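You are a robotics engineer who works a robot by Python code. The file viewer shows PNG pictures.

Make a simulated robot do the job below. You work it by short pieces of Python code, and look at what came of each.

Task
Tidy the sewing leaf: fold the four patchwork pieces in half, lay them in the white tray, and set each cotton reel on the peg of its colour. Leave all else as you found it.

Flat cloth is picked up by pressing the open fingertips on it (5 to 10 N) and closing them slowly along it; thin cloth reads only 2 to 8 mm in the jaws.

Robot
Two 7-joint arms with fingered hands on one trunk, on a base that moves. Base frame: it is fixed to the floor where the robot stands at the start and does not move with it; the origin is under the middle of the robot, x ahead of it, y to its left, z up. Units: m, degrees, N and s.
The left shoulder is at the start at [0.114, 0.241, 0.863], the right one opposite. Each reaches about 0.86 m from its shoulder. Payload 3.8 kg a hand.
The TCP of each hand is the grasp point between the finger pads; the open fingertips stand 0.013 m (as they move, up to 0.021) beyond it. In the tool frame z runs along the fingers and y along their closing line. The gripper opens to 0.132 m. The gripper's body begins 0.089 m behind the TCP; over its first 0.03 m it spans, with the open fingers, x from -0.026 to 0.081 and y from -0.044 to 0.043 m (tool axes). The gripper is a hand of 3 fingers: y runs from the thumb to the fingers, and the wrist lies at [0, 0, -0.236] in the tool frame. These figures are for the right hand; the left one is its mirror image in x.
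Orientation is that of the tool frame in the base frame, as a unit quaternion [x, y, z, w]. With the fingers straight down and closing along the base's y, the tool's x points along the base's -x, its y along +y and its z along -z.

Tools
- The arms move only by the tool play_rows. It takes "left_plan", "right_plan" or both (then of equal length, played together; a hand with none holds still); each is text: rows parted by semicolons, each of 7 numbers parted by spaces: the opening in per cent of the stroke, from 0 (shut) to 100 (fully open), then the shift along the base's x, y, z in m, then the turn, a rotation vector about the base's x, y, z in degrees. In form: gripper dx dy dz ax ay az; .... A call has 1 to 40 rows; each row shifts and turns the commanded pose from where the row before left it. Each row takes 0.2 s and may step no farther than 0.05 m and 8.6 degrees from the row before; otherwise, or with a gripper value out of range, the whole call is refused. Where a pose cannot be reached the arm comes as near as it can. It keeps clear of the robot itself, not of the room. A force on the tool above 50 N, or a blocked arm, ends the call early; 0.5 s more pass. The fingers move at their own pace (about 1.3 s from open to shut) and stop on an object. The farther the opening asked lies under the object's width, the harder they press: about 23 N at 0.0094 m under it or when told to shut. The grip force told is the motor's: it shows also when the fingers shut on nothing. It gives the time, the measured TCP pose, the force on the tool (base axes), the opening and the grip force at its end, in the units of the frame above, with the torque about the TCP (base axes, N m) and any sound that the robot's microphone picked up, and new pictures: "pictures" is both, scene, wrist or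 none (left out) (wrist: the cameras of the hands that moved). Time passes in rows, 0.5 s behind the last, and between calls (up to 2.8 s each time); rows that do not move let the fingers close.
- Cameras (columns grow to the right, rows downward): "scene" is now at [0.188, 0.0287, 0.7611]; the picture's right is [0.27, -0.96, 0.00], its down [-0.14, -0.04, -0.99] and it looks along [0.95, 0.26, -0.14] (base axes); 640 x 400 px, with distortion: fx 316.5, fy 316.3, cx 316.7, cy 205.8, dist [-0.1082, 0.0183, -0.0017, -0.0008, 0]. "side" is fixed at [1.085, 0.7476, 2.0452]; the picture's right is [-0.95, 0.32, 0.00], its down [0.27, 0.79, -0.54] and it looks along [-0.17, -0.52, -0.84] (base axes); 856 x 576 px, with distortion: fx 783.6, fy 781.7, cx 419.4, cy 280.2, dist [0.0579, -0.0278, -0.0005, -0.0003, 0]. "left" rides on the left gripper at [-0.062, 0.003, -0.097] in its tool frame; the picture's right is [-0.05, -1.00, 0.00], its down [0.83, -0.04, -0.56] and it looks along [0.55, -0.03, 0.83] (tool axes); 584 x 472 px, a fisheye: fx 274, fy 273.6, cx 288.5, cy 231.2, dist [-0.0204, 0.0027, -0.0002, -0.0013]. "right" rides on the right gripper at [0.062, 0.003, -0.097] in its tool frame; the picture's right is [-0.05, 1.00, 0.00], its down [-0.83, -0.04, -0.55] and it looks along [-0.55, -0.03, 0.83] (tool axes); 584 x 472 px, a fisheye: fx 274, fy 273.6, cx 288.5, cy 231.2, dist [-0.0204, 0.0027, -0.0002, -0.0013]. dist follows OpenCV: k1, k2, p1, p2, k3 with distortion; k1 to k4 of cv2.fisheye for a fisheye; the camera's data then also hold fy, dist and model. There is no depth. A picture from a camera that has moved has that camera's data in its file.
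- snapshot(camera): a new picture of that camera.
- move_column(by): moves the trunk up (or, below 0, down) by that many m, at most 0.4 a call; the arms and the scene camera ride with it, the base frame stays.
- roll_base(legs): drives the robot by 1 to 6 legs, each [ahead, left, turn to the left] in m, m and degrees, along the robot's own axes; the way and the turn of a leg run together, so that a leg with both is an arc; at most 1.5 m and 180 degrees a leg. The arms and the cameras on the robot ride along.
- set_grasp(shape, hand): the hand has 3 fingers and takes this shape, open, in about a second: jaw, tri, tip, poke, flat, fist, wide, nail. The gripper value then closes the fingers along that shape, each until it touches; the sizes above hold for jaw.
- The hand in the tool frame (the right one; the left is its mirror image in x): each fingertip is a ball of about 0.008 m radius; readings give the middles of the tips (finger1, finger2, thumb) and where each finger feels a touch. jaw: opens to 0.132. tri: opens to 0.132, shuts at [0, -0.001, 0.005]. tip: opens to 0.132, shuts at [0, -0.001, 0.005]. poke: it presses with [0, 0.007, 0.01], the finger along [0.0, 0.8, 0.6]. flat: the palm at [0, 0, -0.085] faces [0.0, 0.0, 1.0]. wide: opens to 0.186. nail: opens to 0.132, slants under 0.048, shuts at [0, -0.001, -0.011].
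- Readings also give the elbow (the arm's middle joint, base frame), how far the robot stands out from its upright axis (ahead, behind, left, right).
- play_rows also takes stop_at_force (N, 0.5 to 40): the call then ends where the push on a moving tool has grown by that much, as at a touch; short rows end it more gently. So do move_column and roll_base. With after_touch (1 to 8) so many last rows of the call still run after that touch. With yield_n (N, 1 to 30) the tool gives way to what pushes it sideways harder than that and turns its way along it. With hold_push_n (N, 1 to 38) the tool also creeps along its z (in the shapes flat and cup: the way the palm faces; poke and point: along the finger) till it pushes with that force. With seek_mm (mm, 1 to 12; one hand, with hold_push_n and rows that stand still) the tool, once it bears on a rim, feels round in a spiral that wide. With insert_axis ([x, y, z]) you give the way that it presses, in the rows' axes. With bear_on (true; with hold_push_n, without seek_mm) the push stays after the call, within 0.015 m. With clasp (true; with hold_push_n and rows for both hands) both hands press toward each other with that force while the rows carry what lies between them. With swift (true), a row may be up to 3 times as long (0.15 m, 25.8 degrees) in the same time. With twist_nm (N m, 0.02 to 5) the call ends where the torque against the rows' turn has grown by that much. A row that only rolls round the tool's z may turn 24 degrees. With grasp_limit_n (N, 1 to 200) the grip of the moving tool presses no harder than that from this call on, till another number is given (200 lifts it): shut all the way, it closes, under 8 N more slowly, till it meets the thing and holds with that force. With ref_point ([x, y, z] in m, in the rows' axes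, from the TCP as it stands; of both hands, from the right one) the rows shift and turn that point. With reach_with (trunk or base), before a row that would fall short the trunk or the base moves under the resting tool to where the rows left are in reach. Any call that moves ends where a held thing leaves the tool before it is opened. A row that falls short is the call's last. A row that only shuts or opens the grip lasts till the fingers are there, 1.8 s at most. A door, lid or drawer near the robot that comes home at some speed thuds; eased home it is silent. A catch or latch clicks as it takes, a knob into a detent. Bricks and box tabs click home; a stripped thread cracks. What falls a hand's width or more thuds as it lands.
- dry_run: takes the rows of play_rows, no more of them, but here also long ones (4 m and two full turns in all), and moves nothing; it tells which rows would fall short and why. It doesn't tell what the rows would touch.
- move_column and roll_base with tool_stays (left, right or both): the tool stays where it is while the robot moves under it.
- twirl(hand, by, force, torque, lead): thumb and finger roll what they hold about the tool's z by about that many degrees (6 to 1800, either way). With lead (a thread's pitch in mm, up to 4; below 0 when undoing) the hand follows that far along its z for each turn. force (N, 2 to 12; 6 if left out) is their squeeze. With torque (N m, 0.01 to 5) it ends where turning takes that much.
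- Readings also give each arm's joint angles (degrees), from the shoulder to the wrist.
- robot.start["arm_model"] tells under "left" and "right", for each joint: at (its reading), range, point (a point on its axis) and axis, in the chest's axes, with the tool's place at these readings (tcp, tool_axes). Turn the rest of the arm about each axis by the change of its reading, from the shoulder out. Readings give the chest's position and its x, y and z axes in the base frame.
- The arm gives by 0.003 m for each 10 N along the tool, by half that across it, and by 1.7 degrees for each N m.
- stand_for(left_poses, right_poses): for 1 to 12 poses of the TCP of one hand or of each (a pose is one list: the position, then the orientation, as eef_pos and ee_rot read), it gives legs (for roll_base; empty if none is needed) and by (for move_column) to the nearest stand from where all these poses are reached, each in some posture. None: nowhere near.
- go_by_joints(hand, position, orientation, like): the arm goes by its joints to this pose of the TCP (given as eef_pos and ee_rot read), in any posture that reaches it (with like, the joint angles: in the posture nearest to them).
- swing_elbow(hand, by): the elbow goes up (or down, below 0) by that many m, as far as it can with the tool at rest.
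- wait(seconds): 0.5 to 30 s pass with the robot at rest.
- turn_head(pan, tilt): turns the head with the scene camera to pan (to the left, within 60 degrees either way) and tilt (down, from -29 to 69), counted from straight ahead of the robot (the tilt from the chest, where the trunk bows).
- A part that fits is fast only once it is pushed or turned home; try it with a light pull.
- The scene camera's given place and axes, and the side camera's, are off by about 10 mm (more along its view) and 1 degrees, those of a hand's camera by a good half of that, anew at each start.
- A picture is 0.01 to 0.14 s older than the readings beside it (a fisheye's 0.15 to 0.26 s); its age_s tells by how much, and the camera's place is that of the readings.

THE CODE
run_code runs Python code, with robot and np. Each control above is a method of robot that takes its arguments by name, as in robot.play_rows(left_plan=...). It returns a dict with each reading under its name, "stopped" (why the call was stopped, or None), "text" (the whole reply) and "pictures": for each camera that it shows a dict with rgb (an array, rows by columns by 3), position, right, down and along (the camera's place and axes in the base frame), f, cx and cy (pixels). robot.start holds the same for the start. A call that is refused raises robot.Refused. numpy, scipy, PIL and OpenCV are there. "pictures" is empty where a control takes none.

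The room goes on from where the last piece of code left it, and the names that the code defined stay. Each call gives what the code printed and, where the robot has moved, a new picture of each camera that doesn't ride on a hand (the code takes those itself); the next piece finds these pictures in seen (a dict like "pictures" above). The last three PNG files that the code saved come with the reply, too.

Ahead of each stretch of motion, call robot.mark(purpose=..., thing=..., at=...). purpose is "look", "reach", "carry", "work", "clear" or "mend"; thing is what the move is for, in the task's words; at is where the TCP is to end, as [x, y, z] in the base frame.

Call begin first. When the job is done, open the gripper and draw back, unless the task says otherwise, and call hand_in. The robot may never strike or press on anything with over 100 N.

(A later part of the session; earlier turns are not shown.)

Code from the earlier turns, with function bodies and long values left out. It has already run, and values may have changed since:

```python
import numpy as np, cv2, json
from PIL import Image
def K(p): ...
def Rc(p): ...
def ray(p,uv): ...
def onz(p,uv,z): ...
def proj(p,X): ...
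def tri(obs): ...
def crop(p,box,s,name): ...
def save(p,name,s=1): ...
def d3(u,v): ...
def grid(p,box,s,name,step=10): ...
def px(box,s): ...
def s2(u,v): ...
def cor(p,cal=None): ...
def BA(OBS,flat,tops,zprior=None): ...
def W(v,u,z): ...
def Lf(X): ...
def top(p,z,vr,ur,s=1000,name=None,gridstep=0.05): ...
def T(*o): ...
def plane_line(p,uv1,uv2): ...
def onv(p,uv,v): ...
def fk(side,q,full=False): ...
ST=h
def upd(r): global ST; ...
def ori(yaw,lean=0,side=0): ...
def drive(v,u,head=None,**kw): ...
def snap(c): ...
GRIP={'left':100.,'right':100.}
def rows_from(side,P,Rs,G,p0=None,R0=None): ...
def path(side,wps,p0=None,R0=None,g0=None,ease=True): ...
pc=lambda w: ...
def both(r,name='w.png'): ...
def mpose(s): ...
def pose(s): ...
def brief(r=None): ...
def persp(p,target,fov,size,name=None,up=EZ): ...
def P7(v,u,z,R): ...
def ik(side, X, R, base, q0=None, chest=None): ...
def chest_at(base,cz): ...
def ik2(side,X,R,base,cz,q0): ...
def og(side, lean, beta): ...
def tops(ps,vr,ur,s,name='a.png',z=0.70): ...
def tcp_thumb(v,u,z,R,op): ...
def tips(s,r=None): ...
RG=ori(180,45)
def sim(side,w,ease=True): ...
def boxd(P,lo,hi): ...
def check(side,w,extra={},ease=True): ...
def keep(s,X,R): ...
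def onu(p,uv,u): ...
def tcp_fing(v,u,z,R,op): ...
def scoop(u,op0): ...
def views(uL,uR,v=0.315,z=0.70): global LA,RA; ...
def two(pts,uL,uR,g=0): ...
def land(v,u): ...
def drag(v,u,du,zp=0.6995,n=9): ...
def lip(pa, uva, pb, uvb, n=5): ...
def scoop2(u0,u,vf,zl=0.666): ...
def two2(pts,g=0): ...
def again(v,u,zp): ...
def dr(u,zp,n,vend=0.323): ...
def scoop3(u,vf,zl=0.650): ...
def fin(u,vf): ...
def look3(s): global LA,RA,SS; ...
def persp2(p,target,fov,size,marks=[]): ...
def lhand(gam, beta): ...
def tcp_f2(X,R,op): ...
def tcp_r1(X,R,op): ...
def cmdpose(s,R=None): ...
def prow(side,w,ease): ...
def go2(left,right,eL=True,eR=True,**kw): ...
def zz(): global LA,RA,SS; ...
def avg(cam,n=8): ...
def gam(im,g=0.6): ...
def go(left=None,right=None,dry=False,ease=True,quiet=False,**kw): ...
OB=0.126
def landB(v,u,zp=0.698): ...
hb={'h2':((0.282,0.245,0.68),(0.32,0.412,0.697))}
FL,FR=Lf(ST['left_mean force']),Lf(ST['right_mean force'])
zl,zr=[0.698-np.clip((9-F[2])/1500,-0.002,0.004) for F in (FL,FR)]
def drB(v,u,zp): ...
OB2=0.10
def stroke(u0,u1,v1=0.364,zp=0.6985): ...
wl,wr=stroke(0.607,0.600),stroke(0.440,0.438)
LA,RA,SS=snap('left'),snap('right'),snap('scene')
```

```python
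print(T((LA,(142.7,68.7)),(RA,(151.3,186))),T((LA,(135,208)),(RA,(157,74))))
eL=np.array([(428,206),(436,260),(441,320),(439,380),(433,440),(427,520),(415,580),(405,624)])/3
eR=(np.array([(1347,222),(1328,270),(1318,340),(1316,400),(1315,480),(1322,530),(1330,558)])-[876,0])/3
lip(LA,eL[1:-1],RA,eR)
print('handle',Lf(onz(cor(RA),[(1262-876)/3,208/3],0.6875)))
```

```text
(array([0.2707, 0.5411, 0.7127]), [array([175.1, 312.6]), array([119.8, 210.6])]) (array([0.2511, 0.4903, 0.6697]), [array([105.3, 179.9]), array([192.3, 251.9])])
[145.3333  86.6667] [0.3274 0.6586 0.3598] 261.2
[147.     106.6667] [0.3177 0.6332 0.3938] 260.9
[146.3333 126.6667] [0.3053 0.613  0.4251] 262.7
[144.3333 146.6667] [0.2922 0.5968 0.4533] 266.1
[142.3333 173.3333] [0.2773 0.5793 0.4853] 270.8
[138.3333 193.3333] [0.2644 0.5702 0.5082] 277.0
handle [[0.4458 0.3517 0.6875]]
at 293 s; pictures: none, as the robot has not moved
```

```python
eL=eL*2; eR=eR*2
print(T((LA,eL[0]),(RA,eR[-1])),T((LA,eL[-1]),(RA,eR[0])))
lip(LA,eL[1:-1],RA,eR)
print('handle',Lf(onz(cor(RA),[(1262-876)/1.5,208/1.5],0.6875)))
```

```text
(array([0.3031, 0.6364, 0.6518]), [array([-0.4, -0. ]), array([-0.2, -0. ])]) (array([0.269 , 0.4032, 0.6773]), [array([-0.7,  0. ]), array([-1.9,  0. ])])
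[290.6667 173.3333] [0.3114 0.6152 0.6487] 0.0
[294.     213.3333] [0.3277 0.5805 0.638 ] 0.5
[292.6667 253.3333] [0.3166 0.5605 0.6492] 1.3
[288.6667 293.3333] [0.3042 0.5406 0.6592] 0.1
[284.6667 346.6667] [0.285  0.5176 0.6763] 0.1
[276.6667 386.6667] [0.2858 0.4394 0.6693] 0.1
handle [[0.285  0.3998 0.6875]]
at 293 s; pictures: none, as the robot has not moved
```

```python
def fw(n,v,u,z,zt=0.718,o=None):
    o=(zt-z)/0.707-0.0165 if o is None else o
    return (n,tcp_fing(v,u,z,RG,o),RG,pc(o))
uL,uR=0.606,0.443
wl=[fw(3,0.246,uL,0.622,0.719),fw(6,0.317,uL,0.621,0.719),fw(3,0.316,uL,0.636),fw(3,0.303,uL,0.652),fw(3,0.295,uL,0.672),fw(3,0.292,uL,0.690,0.716)]
wr=[fw(3,0.248,uR,0.632,0.719),fw(6,0.301,uR,0.634,0.719),fw(3,0.301,uR,0.648),fw(3,0.298,uR,0.660),fw(3,0.294,uR,0.675),fw(3,0.292,uR,0.690,0.716)]
hb={'h2':((0.282,0.245,0.68),(0.32,0.408,0.695))}
check('left',wl); check('right',wr,hb); go(left=wl,right=wr,dry=True)
robot.mark(purpose='reach',thing='blue patchwork piece',at=list(W(*wr[-1][1])))
r=go(left=wl,right=wr); print(tips('left'),tips('right'))
views(uL,uR,0.295,0.70)
```

```text
left rows 21 max step 0.017 0.0 {('fing', 'leaf'): (0.0194, 17), ('thumb', 'leaf'): (0.0087, 0)}
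right rows 21 max step 0.012 0.0 {('fing', 'leaf'): (0.0194, 17), ('fing', 'h2'): (0.015, 20), ('thumb', 'leaf'): (0.0082, 0)}
DRY every row is in reach
t 297.8 stopped None base [-0.1445  0.4973] 24.8 chest z 1.1366
  left [0.3016 0.6069 0.7058] z [ 0.706  0.001 -0.708] y [-0.708  0.003 -0.706] F [ 0.1 -0.4 -0.4] open 0.0271 gf 4.7 q [105.4, 26.3, -135.7, 118.6, -163.9, 77.6, 152.8]
  right [0.3014 0.4454 0.7056] z [ 0.708 -0.003 -0.706] y [-0.706 -0.003 -0.708] F [0.9 0.9 0.7] open 0.0255 gf 5.5 q [103.3, 21.3, -127.6, 113.5, -157.2, 79.9, 147.0]
  > stops so far: 1, the hardest at 52 N
[[0.2902 0.6192 0.6872]
 [0.2905 0.595  0.6872]
 [0.3202 0.6066 0.7179]] [[0.2901 0.433  0.6894]
 [0.2906 0.4573 0.6888]
 [0.3163 0.446  0.7157]]
at 298 s; pictures: scene, side, a.png
```

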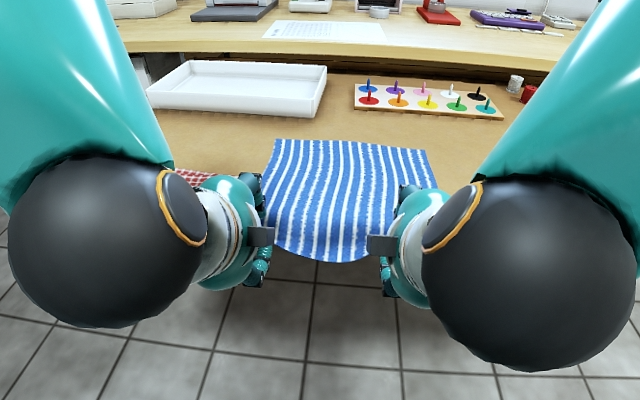

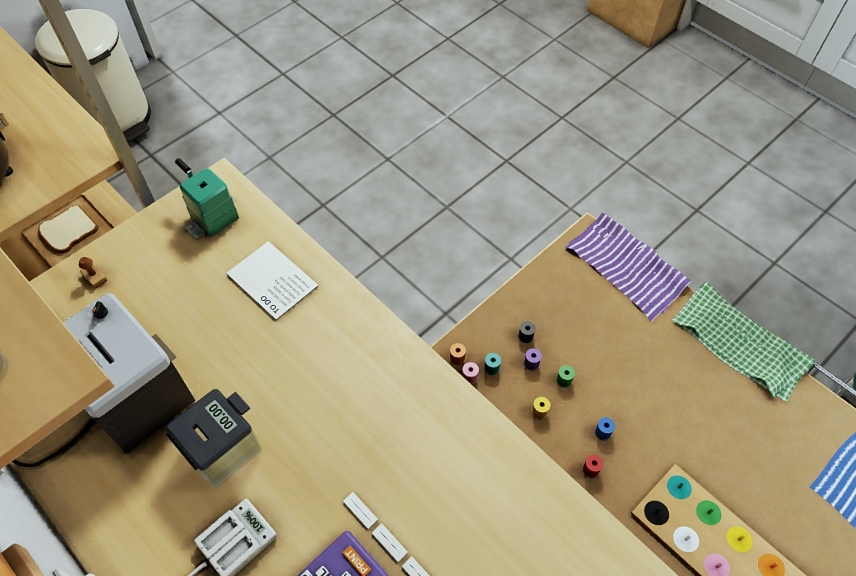

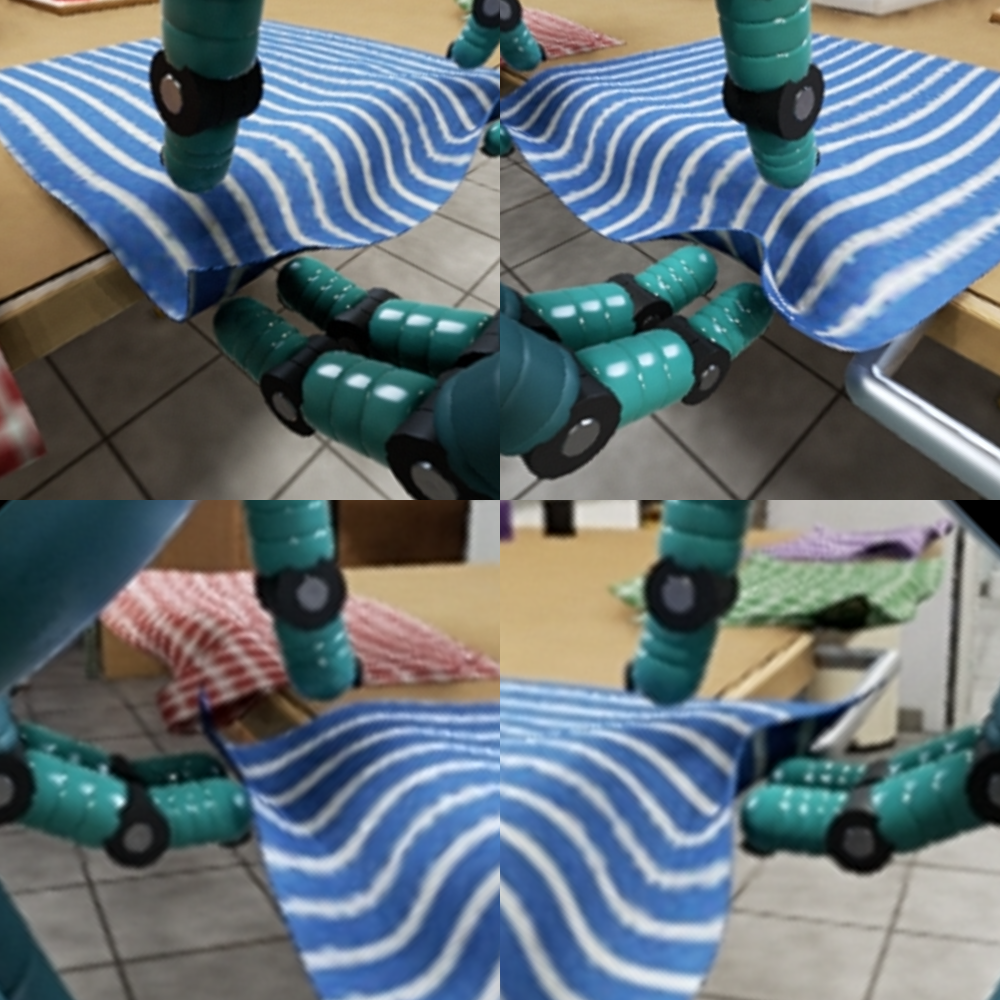

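```python
wl=[(3,tcp_fing(0.293,uL,0.690,RG,0.006),RG,pc(0.006)),(2,tcp_fing(0.293,uL,0.691,RG,0.0),RG,0),(3,None,None,0)]
wr=[(3,tcp_fing(0.294,uR,0.690,RG,0.006),RG,pc(0.006)),(2,tcp_fing(0.294,uR,0.691,RG,0.0),RG,0),(3,None,None,0)]
r=go(left=wl,right=wr); print(tips('left'),tips('right'))
views(uL,uR,0.295,0.70)
```

```text
t 301.8 stopped None base [-0.1445  0.4973] 24.8 chest z 1.1361
  left [0.295  0.606  0.6995] z [ 0.707  0.    -0.707] y [-0.707  0.    -0.707] F [ 0.1 -1.4  0.1] open 0.0012 gf 23.2 q [105.3, 24.8, -136.9, 118.7, -164.0, 78.3, 154.7]
  right [0.2965 0.444  0.7005] z [ 0.708 -0.002 -0.707] y [-0.707 -0.005 -0.708] F [ 0.1  1.4 -0.2] open 0.0004 gf 23.5 q [102.4, 20.9, -127.8, 113.4, -158.0, 80.6, 147.4]
  > stops so far: 1, the hardest at 52 N
[[0.2931 0.6179 0.6935]
 [0.2945 0.5933 0.6966]
 [0.2983 0.6061 0.7018]] [[0.2958 0.4324 0.6942]
 [0.2973 0.4566 0.6961]
 [0.3008 0.4439 0.7018]]
at 302 s; pictures: scene, side, a.png
```

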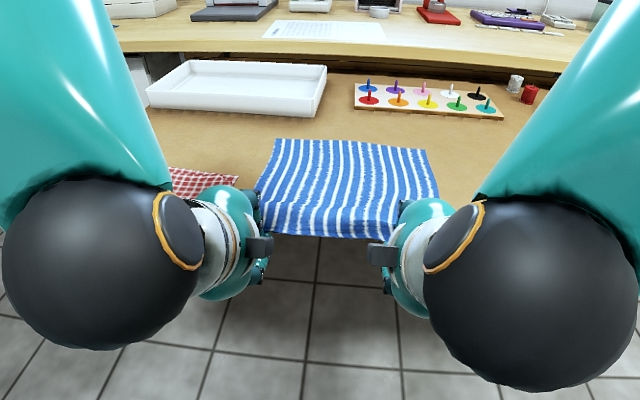

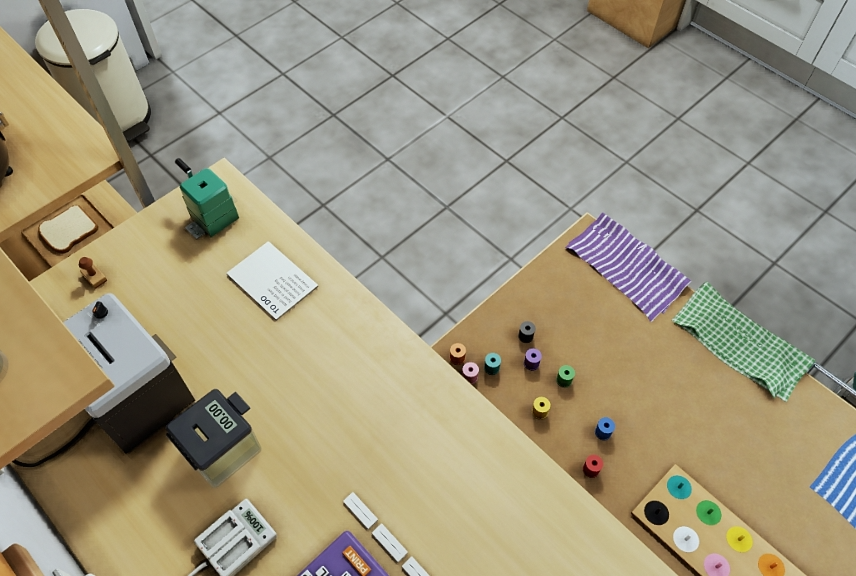

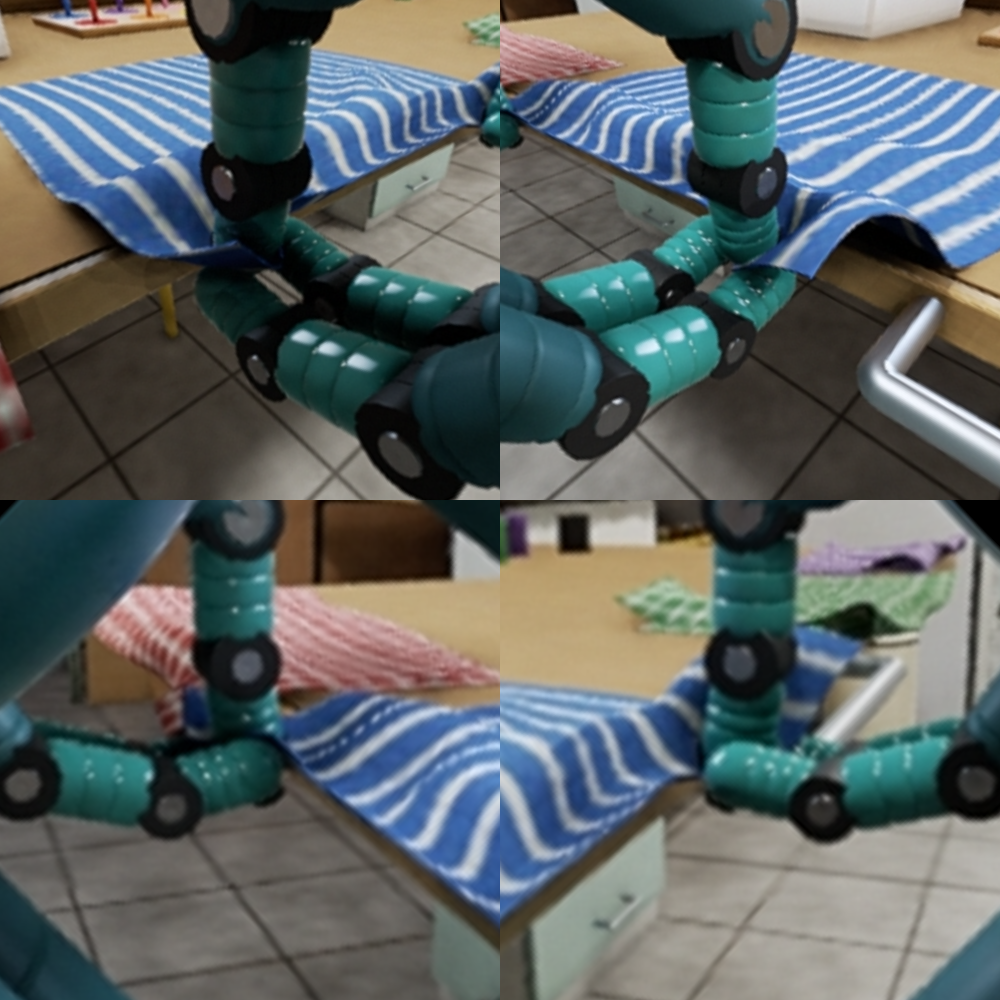

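```python
robot.mark(purpose='work',thing='blue patchwork piece',at=list(W(0.26,0.446,0.857)))
r=go(**two2([(5,0.286,0.603,0.447,0.725,43)]),ease=False,stop_at_force=8,quiet=True); print(r['stopped'],Lf(ST['left_contact_force']),Lf(ST['right_contact_force']))
if r['stopped'] is None:
    r=go(**two2([(7,0.268,0.603,0.447,0.79,30),(8,0.258,0.603,0.447,0.857,18)]))
SS=snap('scene'); LA,RA=snap('left'),snap('right')
tops([SS,LA,RA],(0.24,0.56),(0.32,0.70),1500,'a.png',z=0.698)
Image.fromarray(np.hstack([LA['rgb'],RA['rgb']])).save('w.png')
```

```text
None [-0.2822 -0.8604 -0.1   ] [-0.9422  1.3085  0.6   ]
t 306.9 stopped None base [-0.1445  0.4973] 24.8 chest z 1.1364
  left [0.258  0.6041 0.8548] z [ 0.307 -0.002 -0.952] y [-0.952 -0.001 -0.307] F [-0.2 -0.4  0.8] open 0.0014 gf 22.8 q [126.6, 51.7, -117.1, 133.5, -114.3, 57.5, 114.7]
  right [0.2611 0.4474 0.8571] z [ 0.307  0.001 -0.952] y [-0.952 -0.001 -0.307] F [ 0.1  1.3 -0.5] open 0.0 gf 23.0 q [128.0, 41.3, -113.2, 127.4, -108.6, 58.6, 117.9]
  > stops so far: 1, the hardest at 52 N
at 307 s; pictures: scene, side, a.png, w.png
```

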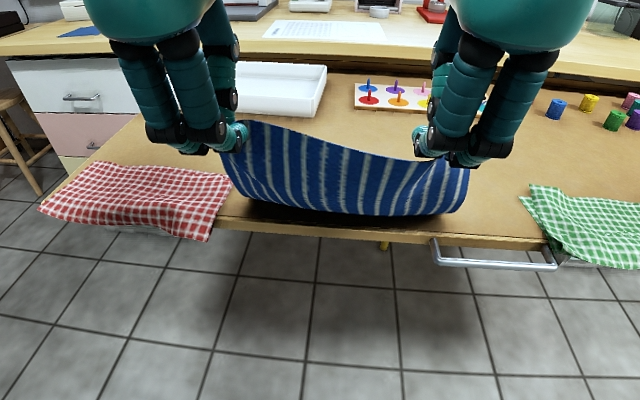

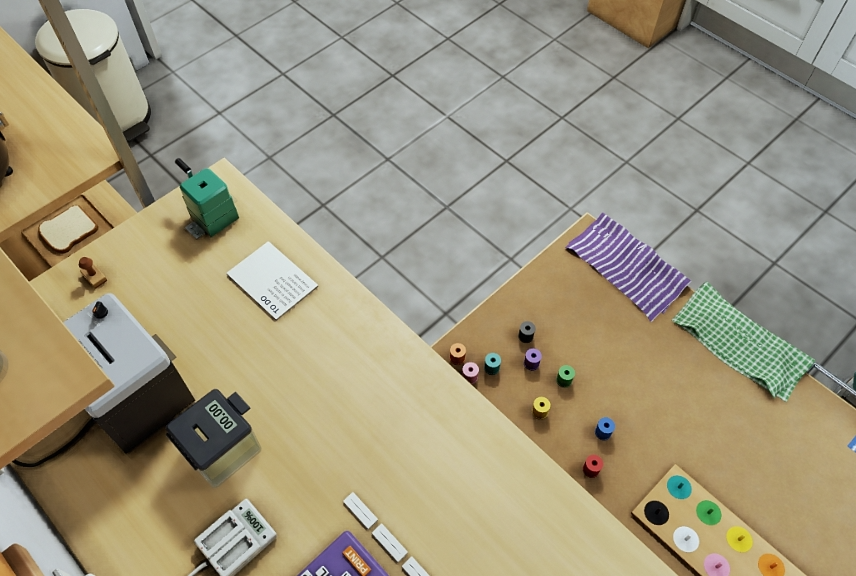

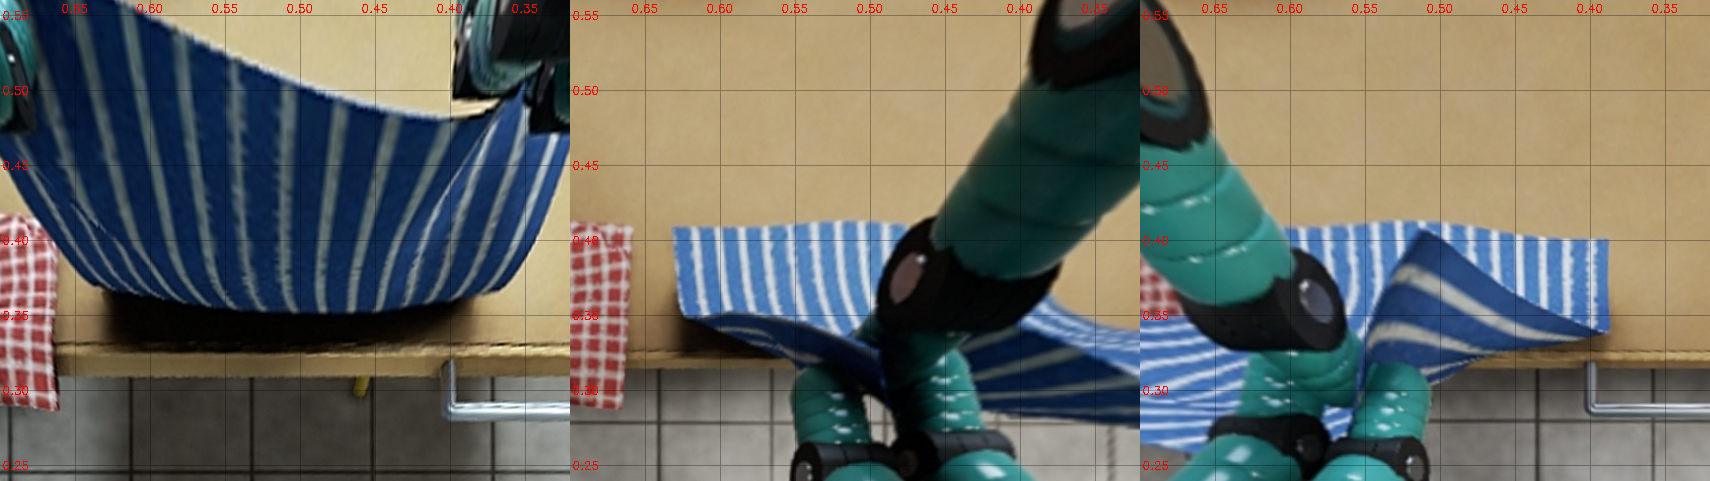

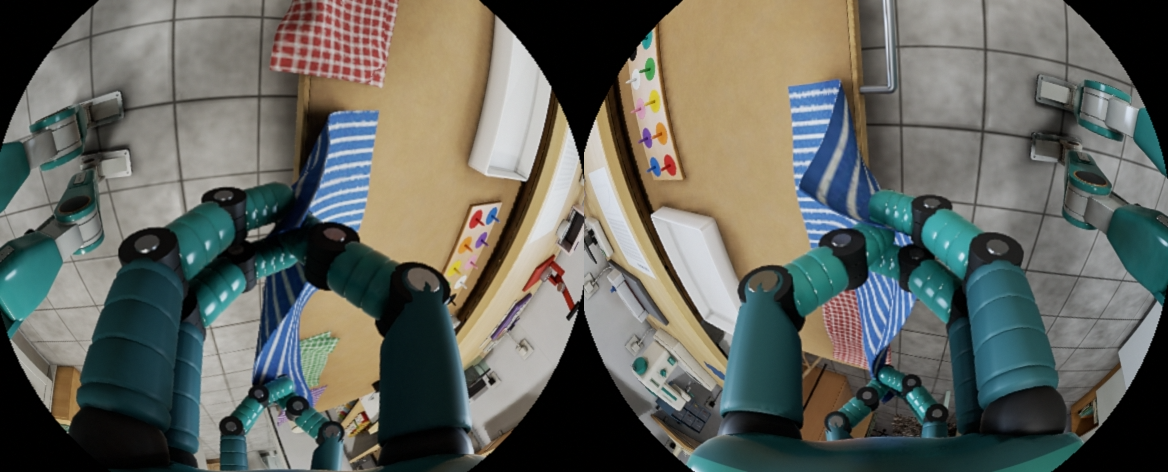

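```python
robot.mark(purpose='work',thing='blue patchwork piece',at=list(W(0.383,0.445,0.724)))
r=go(**two2([(4,0.277,0.604,0.446,0.828,14),(5,0.325,0.604,0.445,0.792,4),(6,0.368,0.604,0.445,0.752,-8)]))
SS=snap('scene'); LA,RA=snap('left'),snap('right')
tops([SS,LA,RA],(0.24,0.50),(0.32,0.70),1500,'a.png',z=0.698)
Image.fromarray(np.hstack([LA['rgb'],RA['rgb']])).resize((1752,708),Image.LANCZOS).save('w.png')
```

```text
t 310.4 stopped None base [-0.1445  0.4973] 24.8 chest z 1.1378
  left [0.3692 0.6044 0.7512] z [-0.141 -0.005 -0.99 ] y [-0.99   0.004  0.141] F [-0.2  0.5  0.6] open 0.0013 gf 22.3 q [105.8, 38.3, -109.7, 77.1, -69.5, 60.3, 52.2]
  right [0.367  0.447  0.7529] z [-0.14  0.   -0.99] y [-0.99  -0.001  0.14 ] F [0.7 0.8 0.6] open 0.0 gf 22.8 q [105.2, 31.1, -106.2, 72.0, -70.7, 63.2, 56.1]
  > stops so far: 1, the hardest at 52 N
at 310 s; pictures: scene, side, a.png, w.png
```

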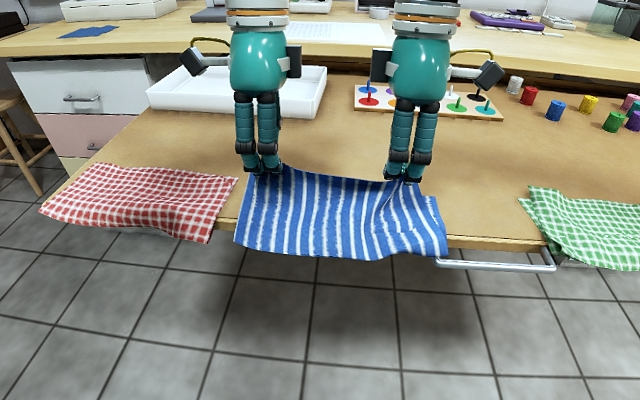

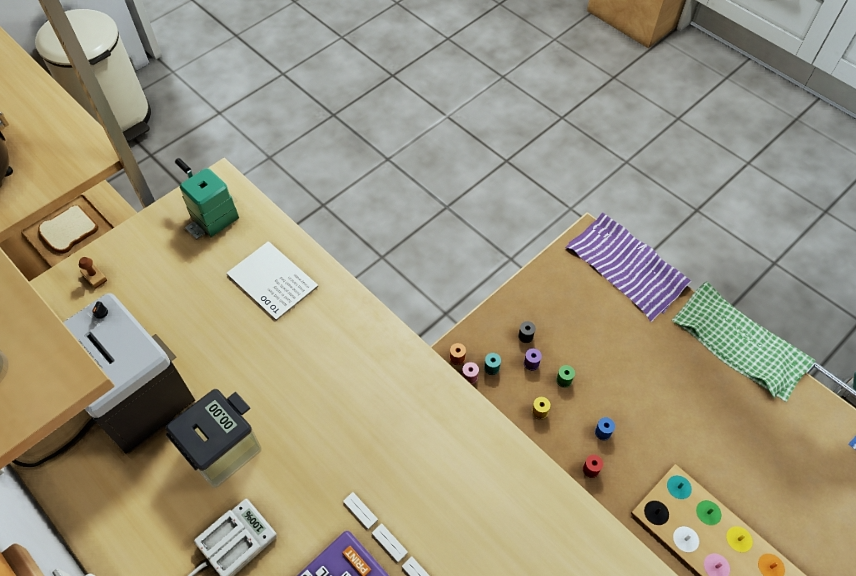

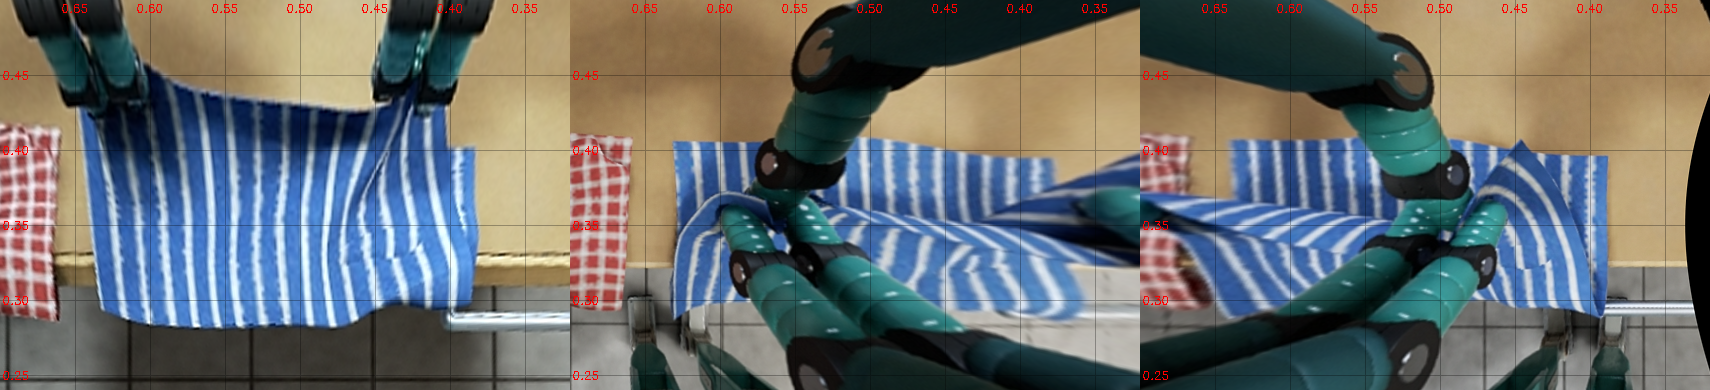

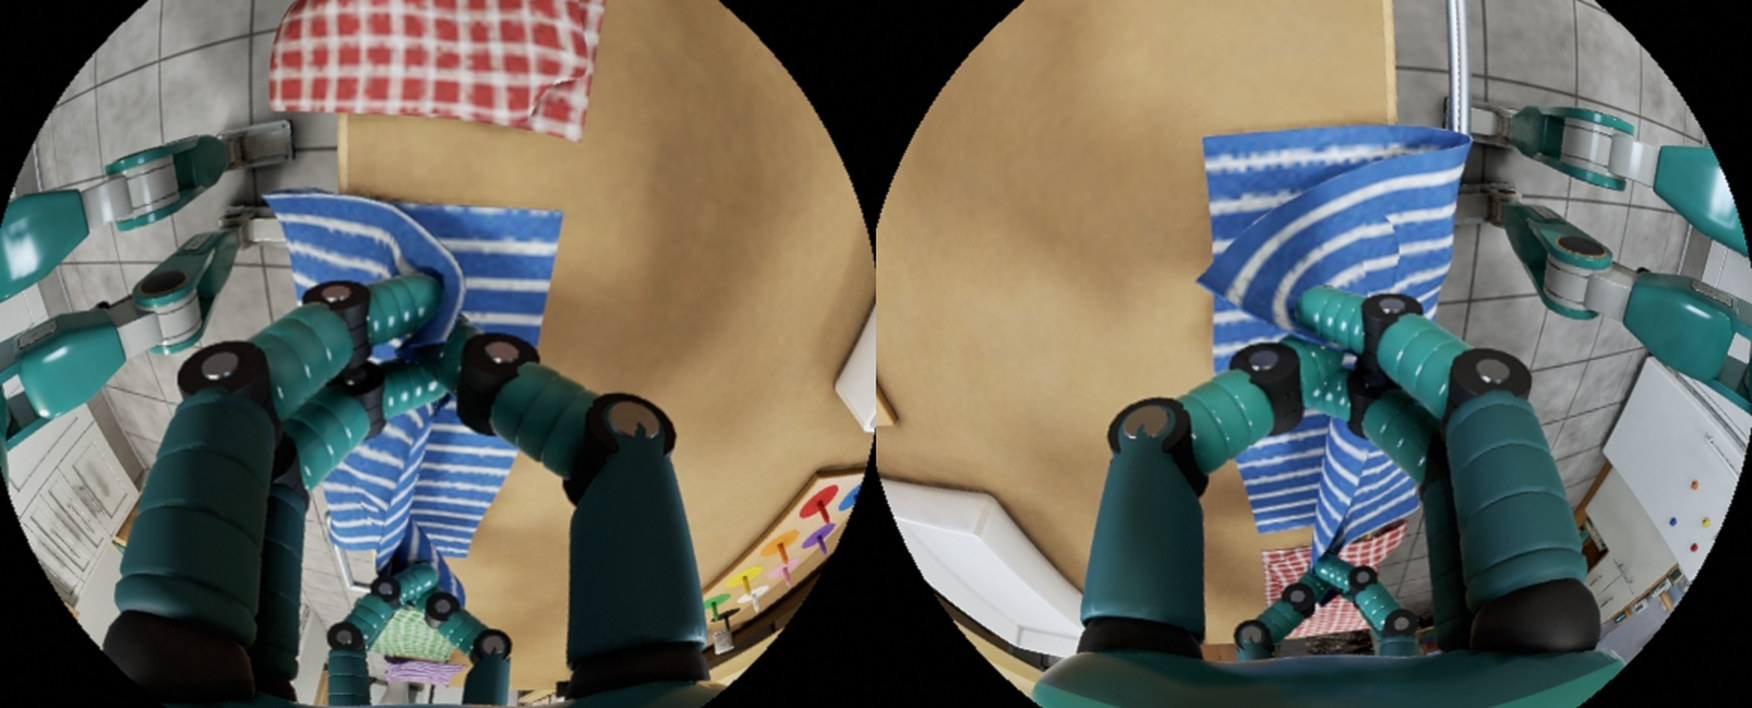

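```python
Rm=ori(180,-12)
wl=[(5,(0.386,0.601,0.725),Rm,0),(1,None,None,0),(4,(0.386,0.601,0.729),Rm,32),(1,None,None,32)]
wr=[(5,(0.378,0.442,0.725),Rm,0),(1,None,None,0),(4,(0.378,0.442,0.729),Rm,32),(1,None,None,32)]
r=go(left=wl,right=wr,quiet=True)
robot.mark(purpose='clear',thing='blue patchwork piece',at=list(W(0.385,0.44,0.775)))
r=go(left=[(5,(0.390,0.602,0.772),ori(180,-5),34)],right=[(5,(0.382,0.44,0.772),ori(180,-5),34)])
SS=snap('scene'); LA,RA=snap('left'),snap('right')
tops([SS,LA,RA],(0.24,0.50),(0.32,0.70),1500,'a.png',z=0.70)
Image.fromarray(np.hstack([LA['rgb'],RA['rgb']])).resize((1752,708),Image.LANCZOS).save('w.png')
```

```text
t 315.1 stopped None base [-0.1445  0.4973] 24.8 chest z 1.136
  left [0.3893 0.6028 0.7722] z [-0.092 -0.002 -0.996] y [-0.996 -0.     0.092] F [-0.1  0.   0.1] open 0.0413 gf 0.0 q [109.3, 38.7, -110.6, 76.8, -69.1, 60.0, 52.2]
  right [0.3831 0.4421 0.773 ] z [-0.086  0.004 -0.996] y [-0.996 -0.002  0.086] F [-0.8  0.  -0.6] open 0.0427 gf 0.1 q [109.1, 33.4, -107.7, 74.8, -70.8, 61.6, 57.2]
  > stops so far: 1, the hardest at 52 N
at 315 s; pictures: scene, side, a.png, w.png
```

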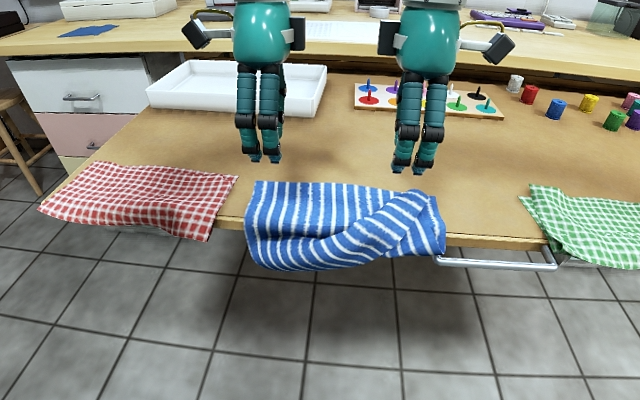

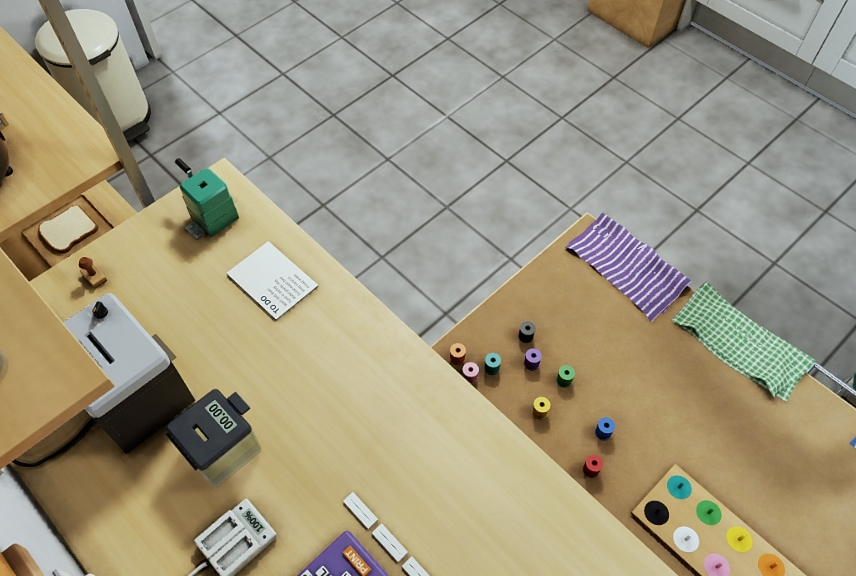

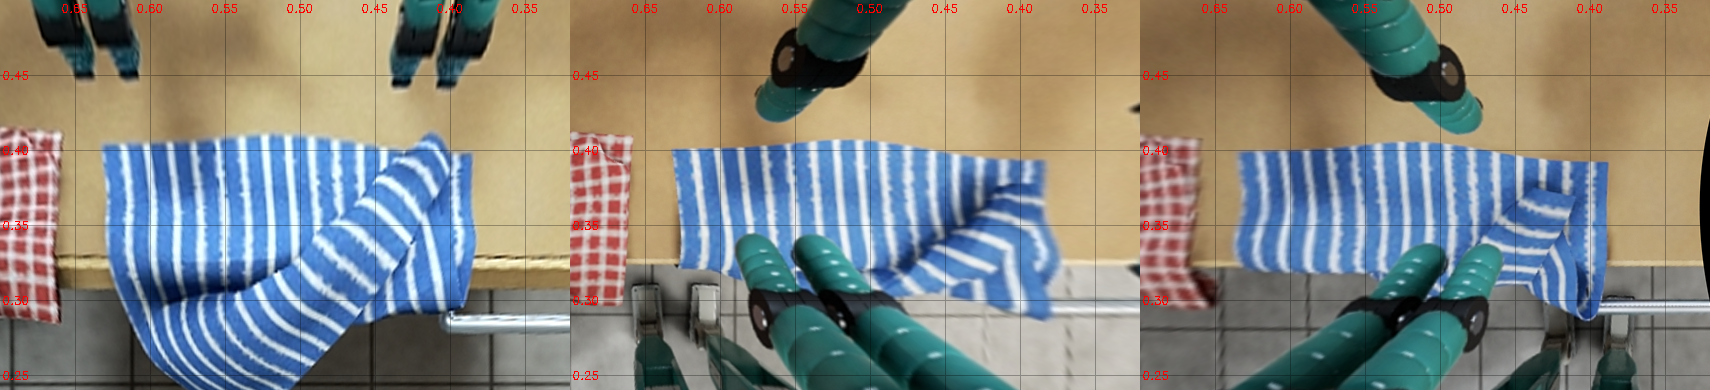

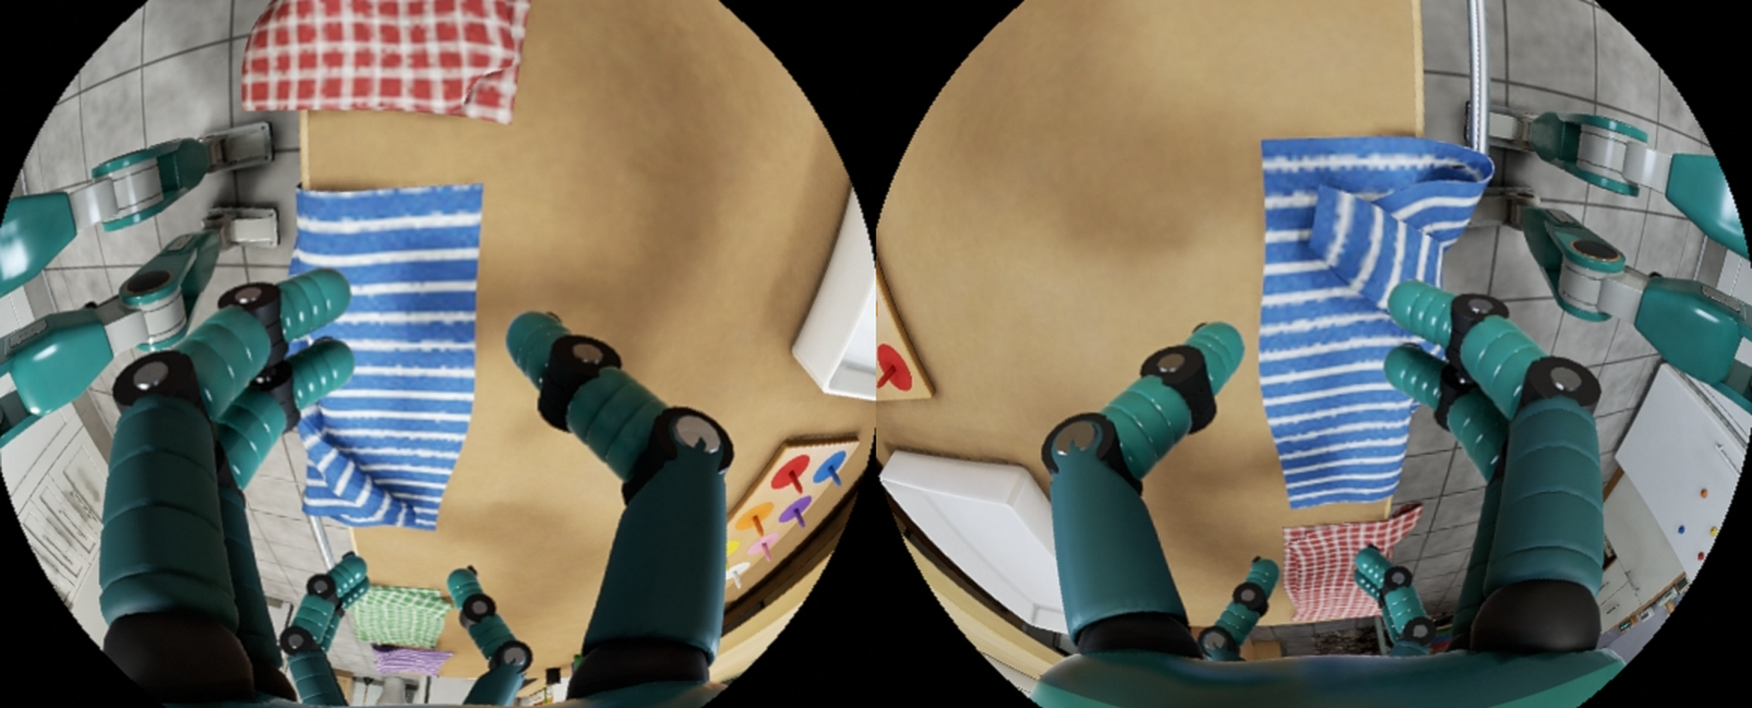

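```python
S0=SS; SS=avg('scene',4); LA,RA=snap('left'),snap('right')
print(SS.get('age_s'))
Image.fromarray(np.hstack([persp(S0,W(0.33,0.51,0.68),32,800),persp(SS,W(0.33,0.51,0.68),32,800)])).save('a.png')
tops([SS,LA,RA],(0.24,0.50),(0.32,0.70),1500,'b.png',z=0.70)
```

```text
0.034
at 318 s; pictures: a.png, b.png
```

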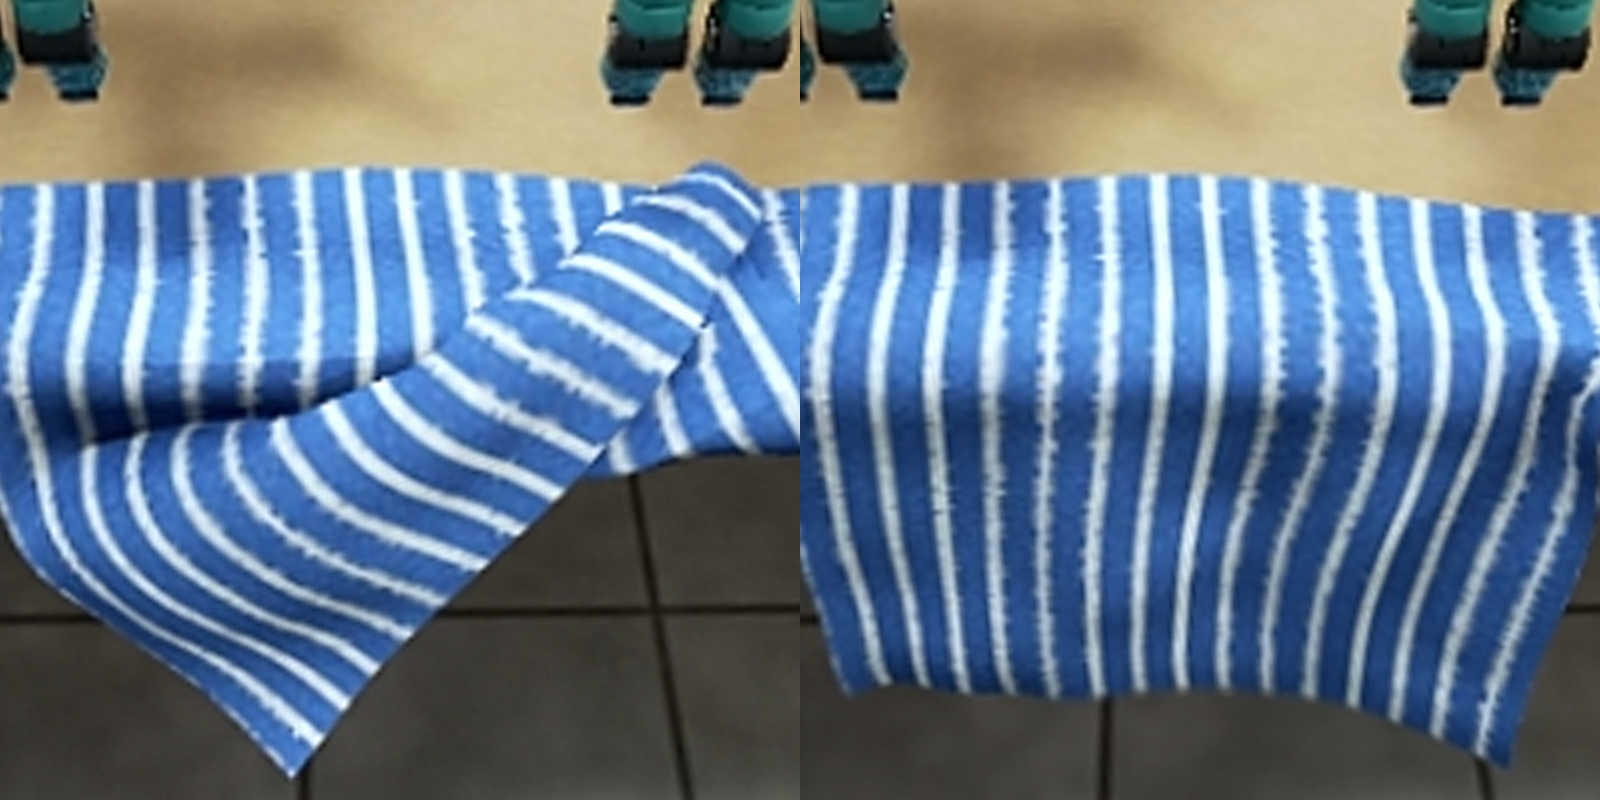

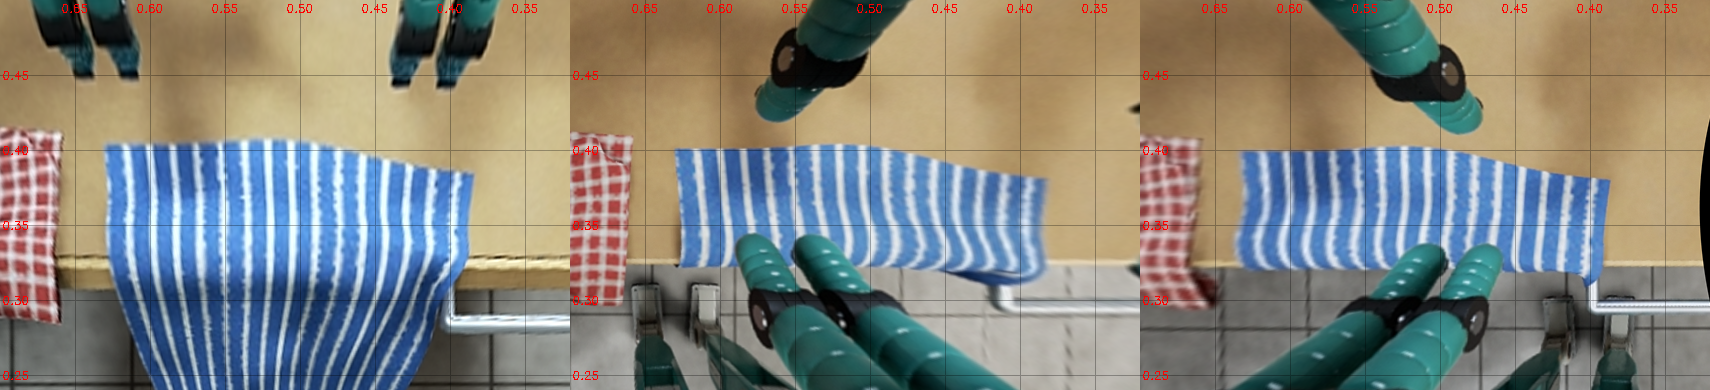

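```python
robot.mark(purpose='mend',thing='blue patchwork piece',at=list(W(0.36,0.508,0.70)))
upd(robot.set_grasp(shape='wide',hand='left')); GRIP['left']=100; print(ST['left_fingertips'],ST['left_opening'])
RY=ori(90)
RHK=ori(180,15); oh=0.10
wl=[(14,(0.362,0.508,0.735),RY,100),(6,(0.358,0.508,0.6965),RY,100)]
wr=[(9,tcp_thumb(0.305,0.325,0.745,RHK,oh),RHK,pc(0.102)),(3,tcp_thumb(0.304,0.322,0.715,RHK,oh),RHK,pc(0.104)),(5,tcp_thumb(0.303,0.322,0.684,RHK,oh),RHK,pc(0.104)),(3,tcp_thumb(0.298,0.322,0.683,RHK,oh),RHK,pc(0.104))]
print(max(x[4] for x in sim('left',wl))); check('right',wr); go(left=wl,right=wr,dry=True)
SS=snap('scene'); tops([SS],(0.24,0.50),(0.22,0.70),1800,'b.png',z=0.70)
print(Lf(onz(cor(RA),[[(1468-876)/1.5,60/1.5],[(1488-876)/1.5,60/1.5]],0.6875)))
```

```text
[[-0.0124, 0.0995, -0.011], [0.0124, 0.0988, -0.0088], [-0.0001, -0.0986, -0.0116]] 0.156
9.589254715565751
right rows 20 max step 0.029 3.3 {('thumb', 'leaf'): (0.0065, 13), ('thumb', 'handle'): (-0.008, 14)}
DRY every row is in reach
[[0.2951 0.3494 0.6875]
 [0.2842 0.3478 0.6875]]
at 319 s; pictures: scene, side, b.png
```

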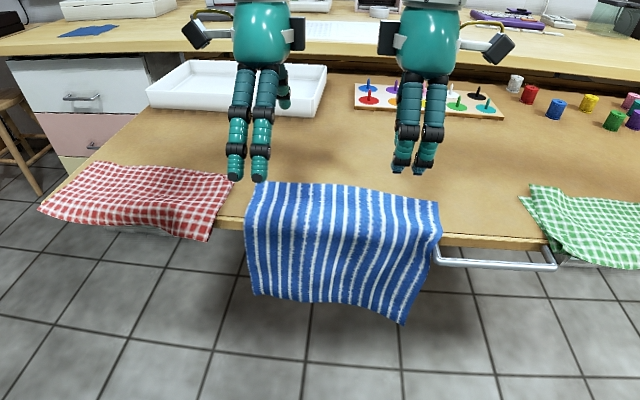

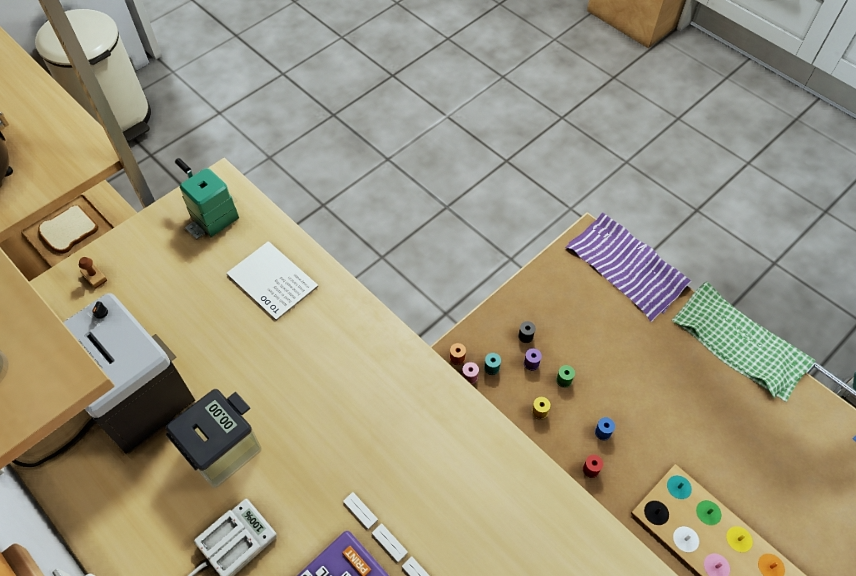

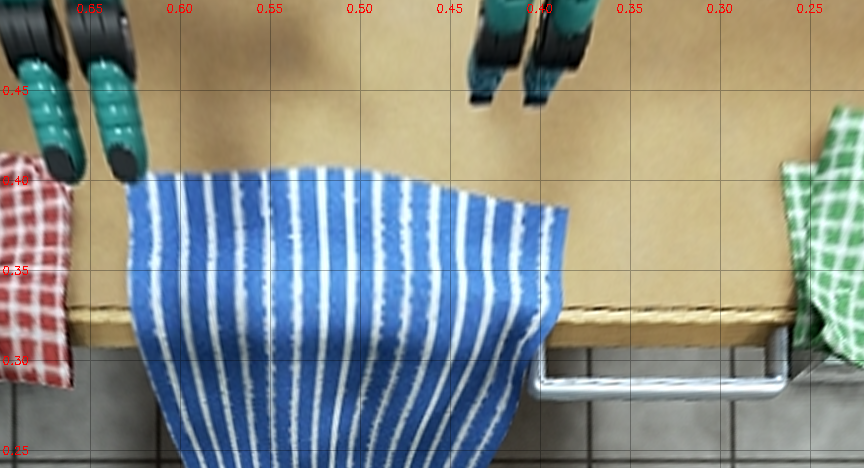

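```python
wl=[(17,(0.360,0.510,0.730),RY,100),(5,(0.357,0.510,0.697),RY,100),(3,(0.357,0.510,0.6915),RY,100),(2,None,None,100)]
wr=[(12,tcp_thumb(0.308,0.325,0.745,RHK,0.104),RHK,pc(0.104)),(8,tcp_thumb(0.307,0.325,0.708,RHK,0.104),RHK,pc(0.104)),(7,None,None,None)]
print(max(x[4] for x in sim('left',wl)))
r=go(left=wl,right=wr); print(tips('left'),tips('right'))
SS=snap('scene'); LA,RA=snap('left'),snap('right'); c=W(*tips('right')[2])
Image.fromarray(np.hstack([persp(RA,c,45,550),persp(SS,c,12,550),persp(LA,W(0.357,0.51,0.70),110,550)])).save('a.png')
```

```text
7.942061067506343
t 324.9 stopped None base [-0.1445  0.4973] 24.8 chest z 1.1358
  left [0.3575 0.5114 0.6919] z [-0.001  0.006 -1.   ] y [0.003 1.    0.006] F [-0.4 -0.3  0.8] open 0.186 gf 0.1 q [101.9, 24.4, -108.2, 73.3, -84.7, 54.9, -20.4]
  right [0.2486 0.3255 0.6976] z [ 0.256  0.002 -0.967] y [-0.967 -0.001 -0.256] F [-0.1 -0.4  0.1] open 0.1015 gf 0.1 q [102.1, 51.7, -123.8, 123.3, -139.6, 52.4, 117.0]
  > stops so far: 1, the hardest at 52 N
[[0.3694 0.6142 0.7052]
 [0.346  0.6136 0.706 ]
 [0.3576 0.4095 0.7067]] [[0.1932 0.3131 0.6775]
 [0.1916 0.3369 0.6771]
 [0.309  0.3257 0.7093]]
at 325 s; pictures: scene, side, a.png
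```

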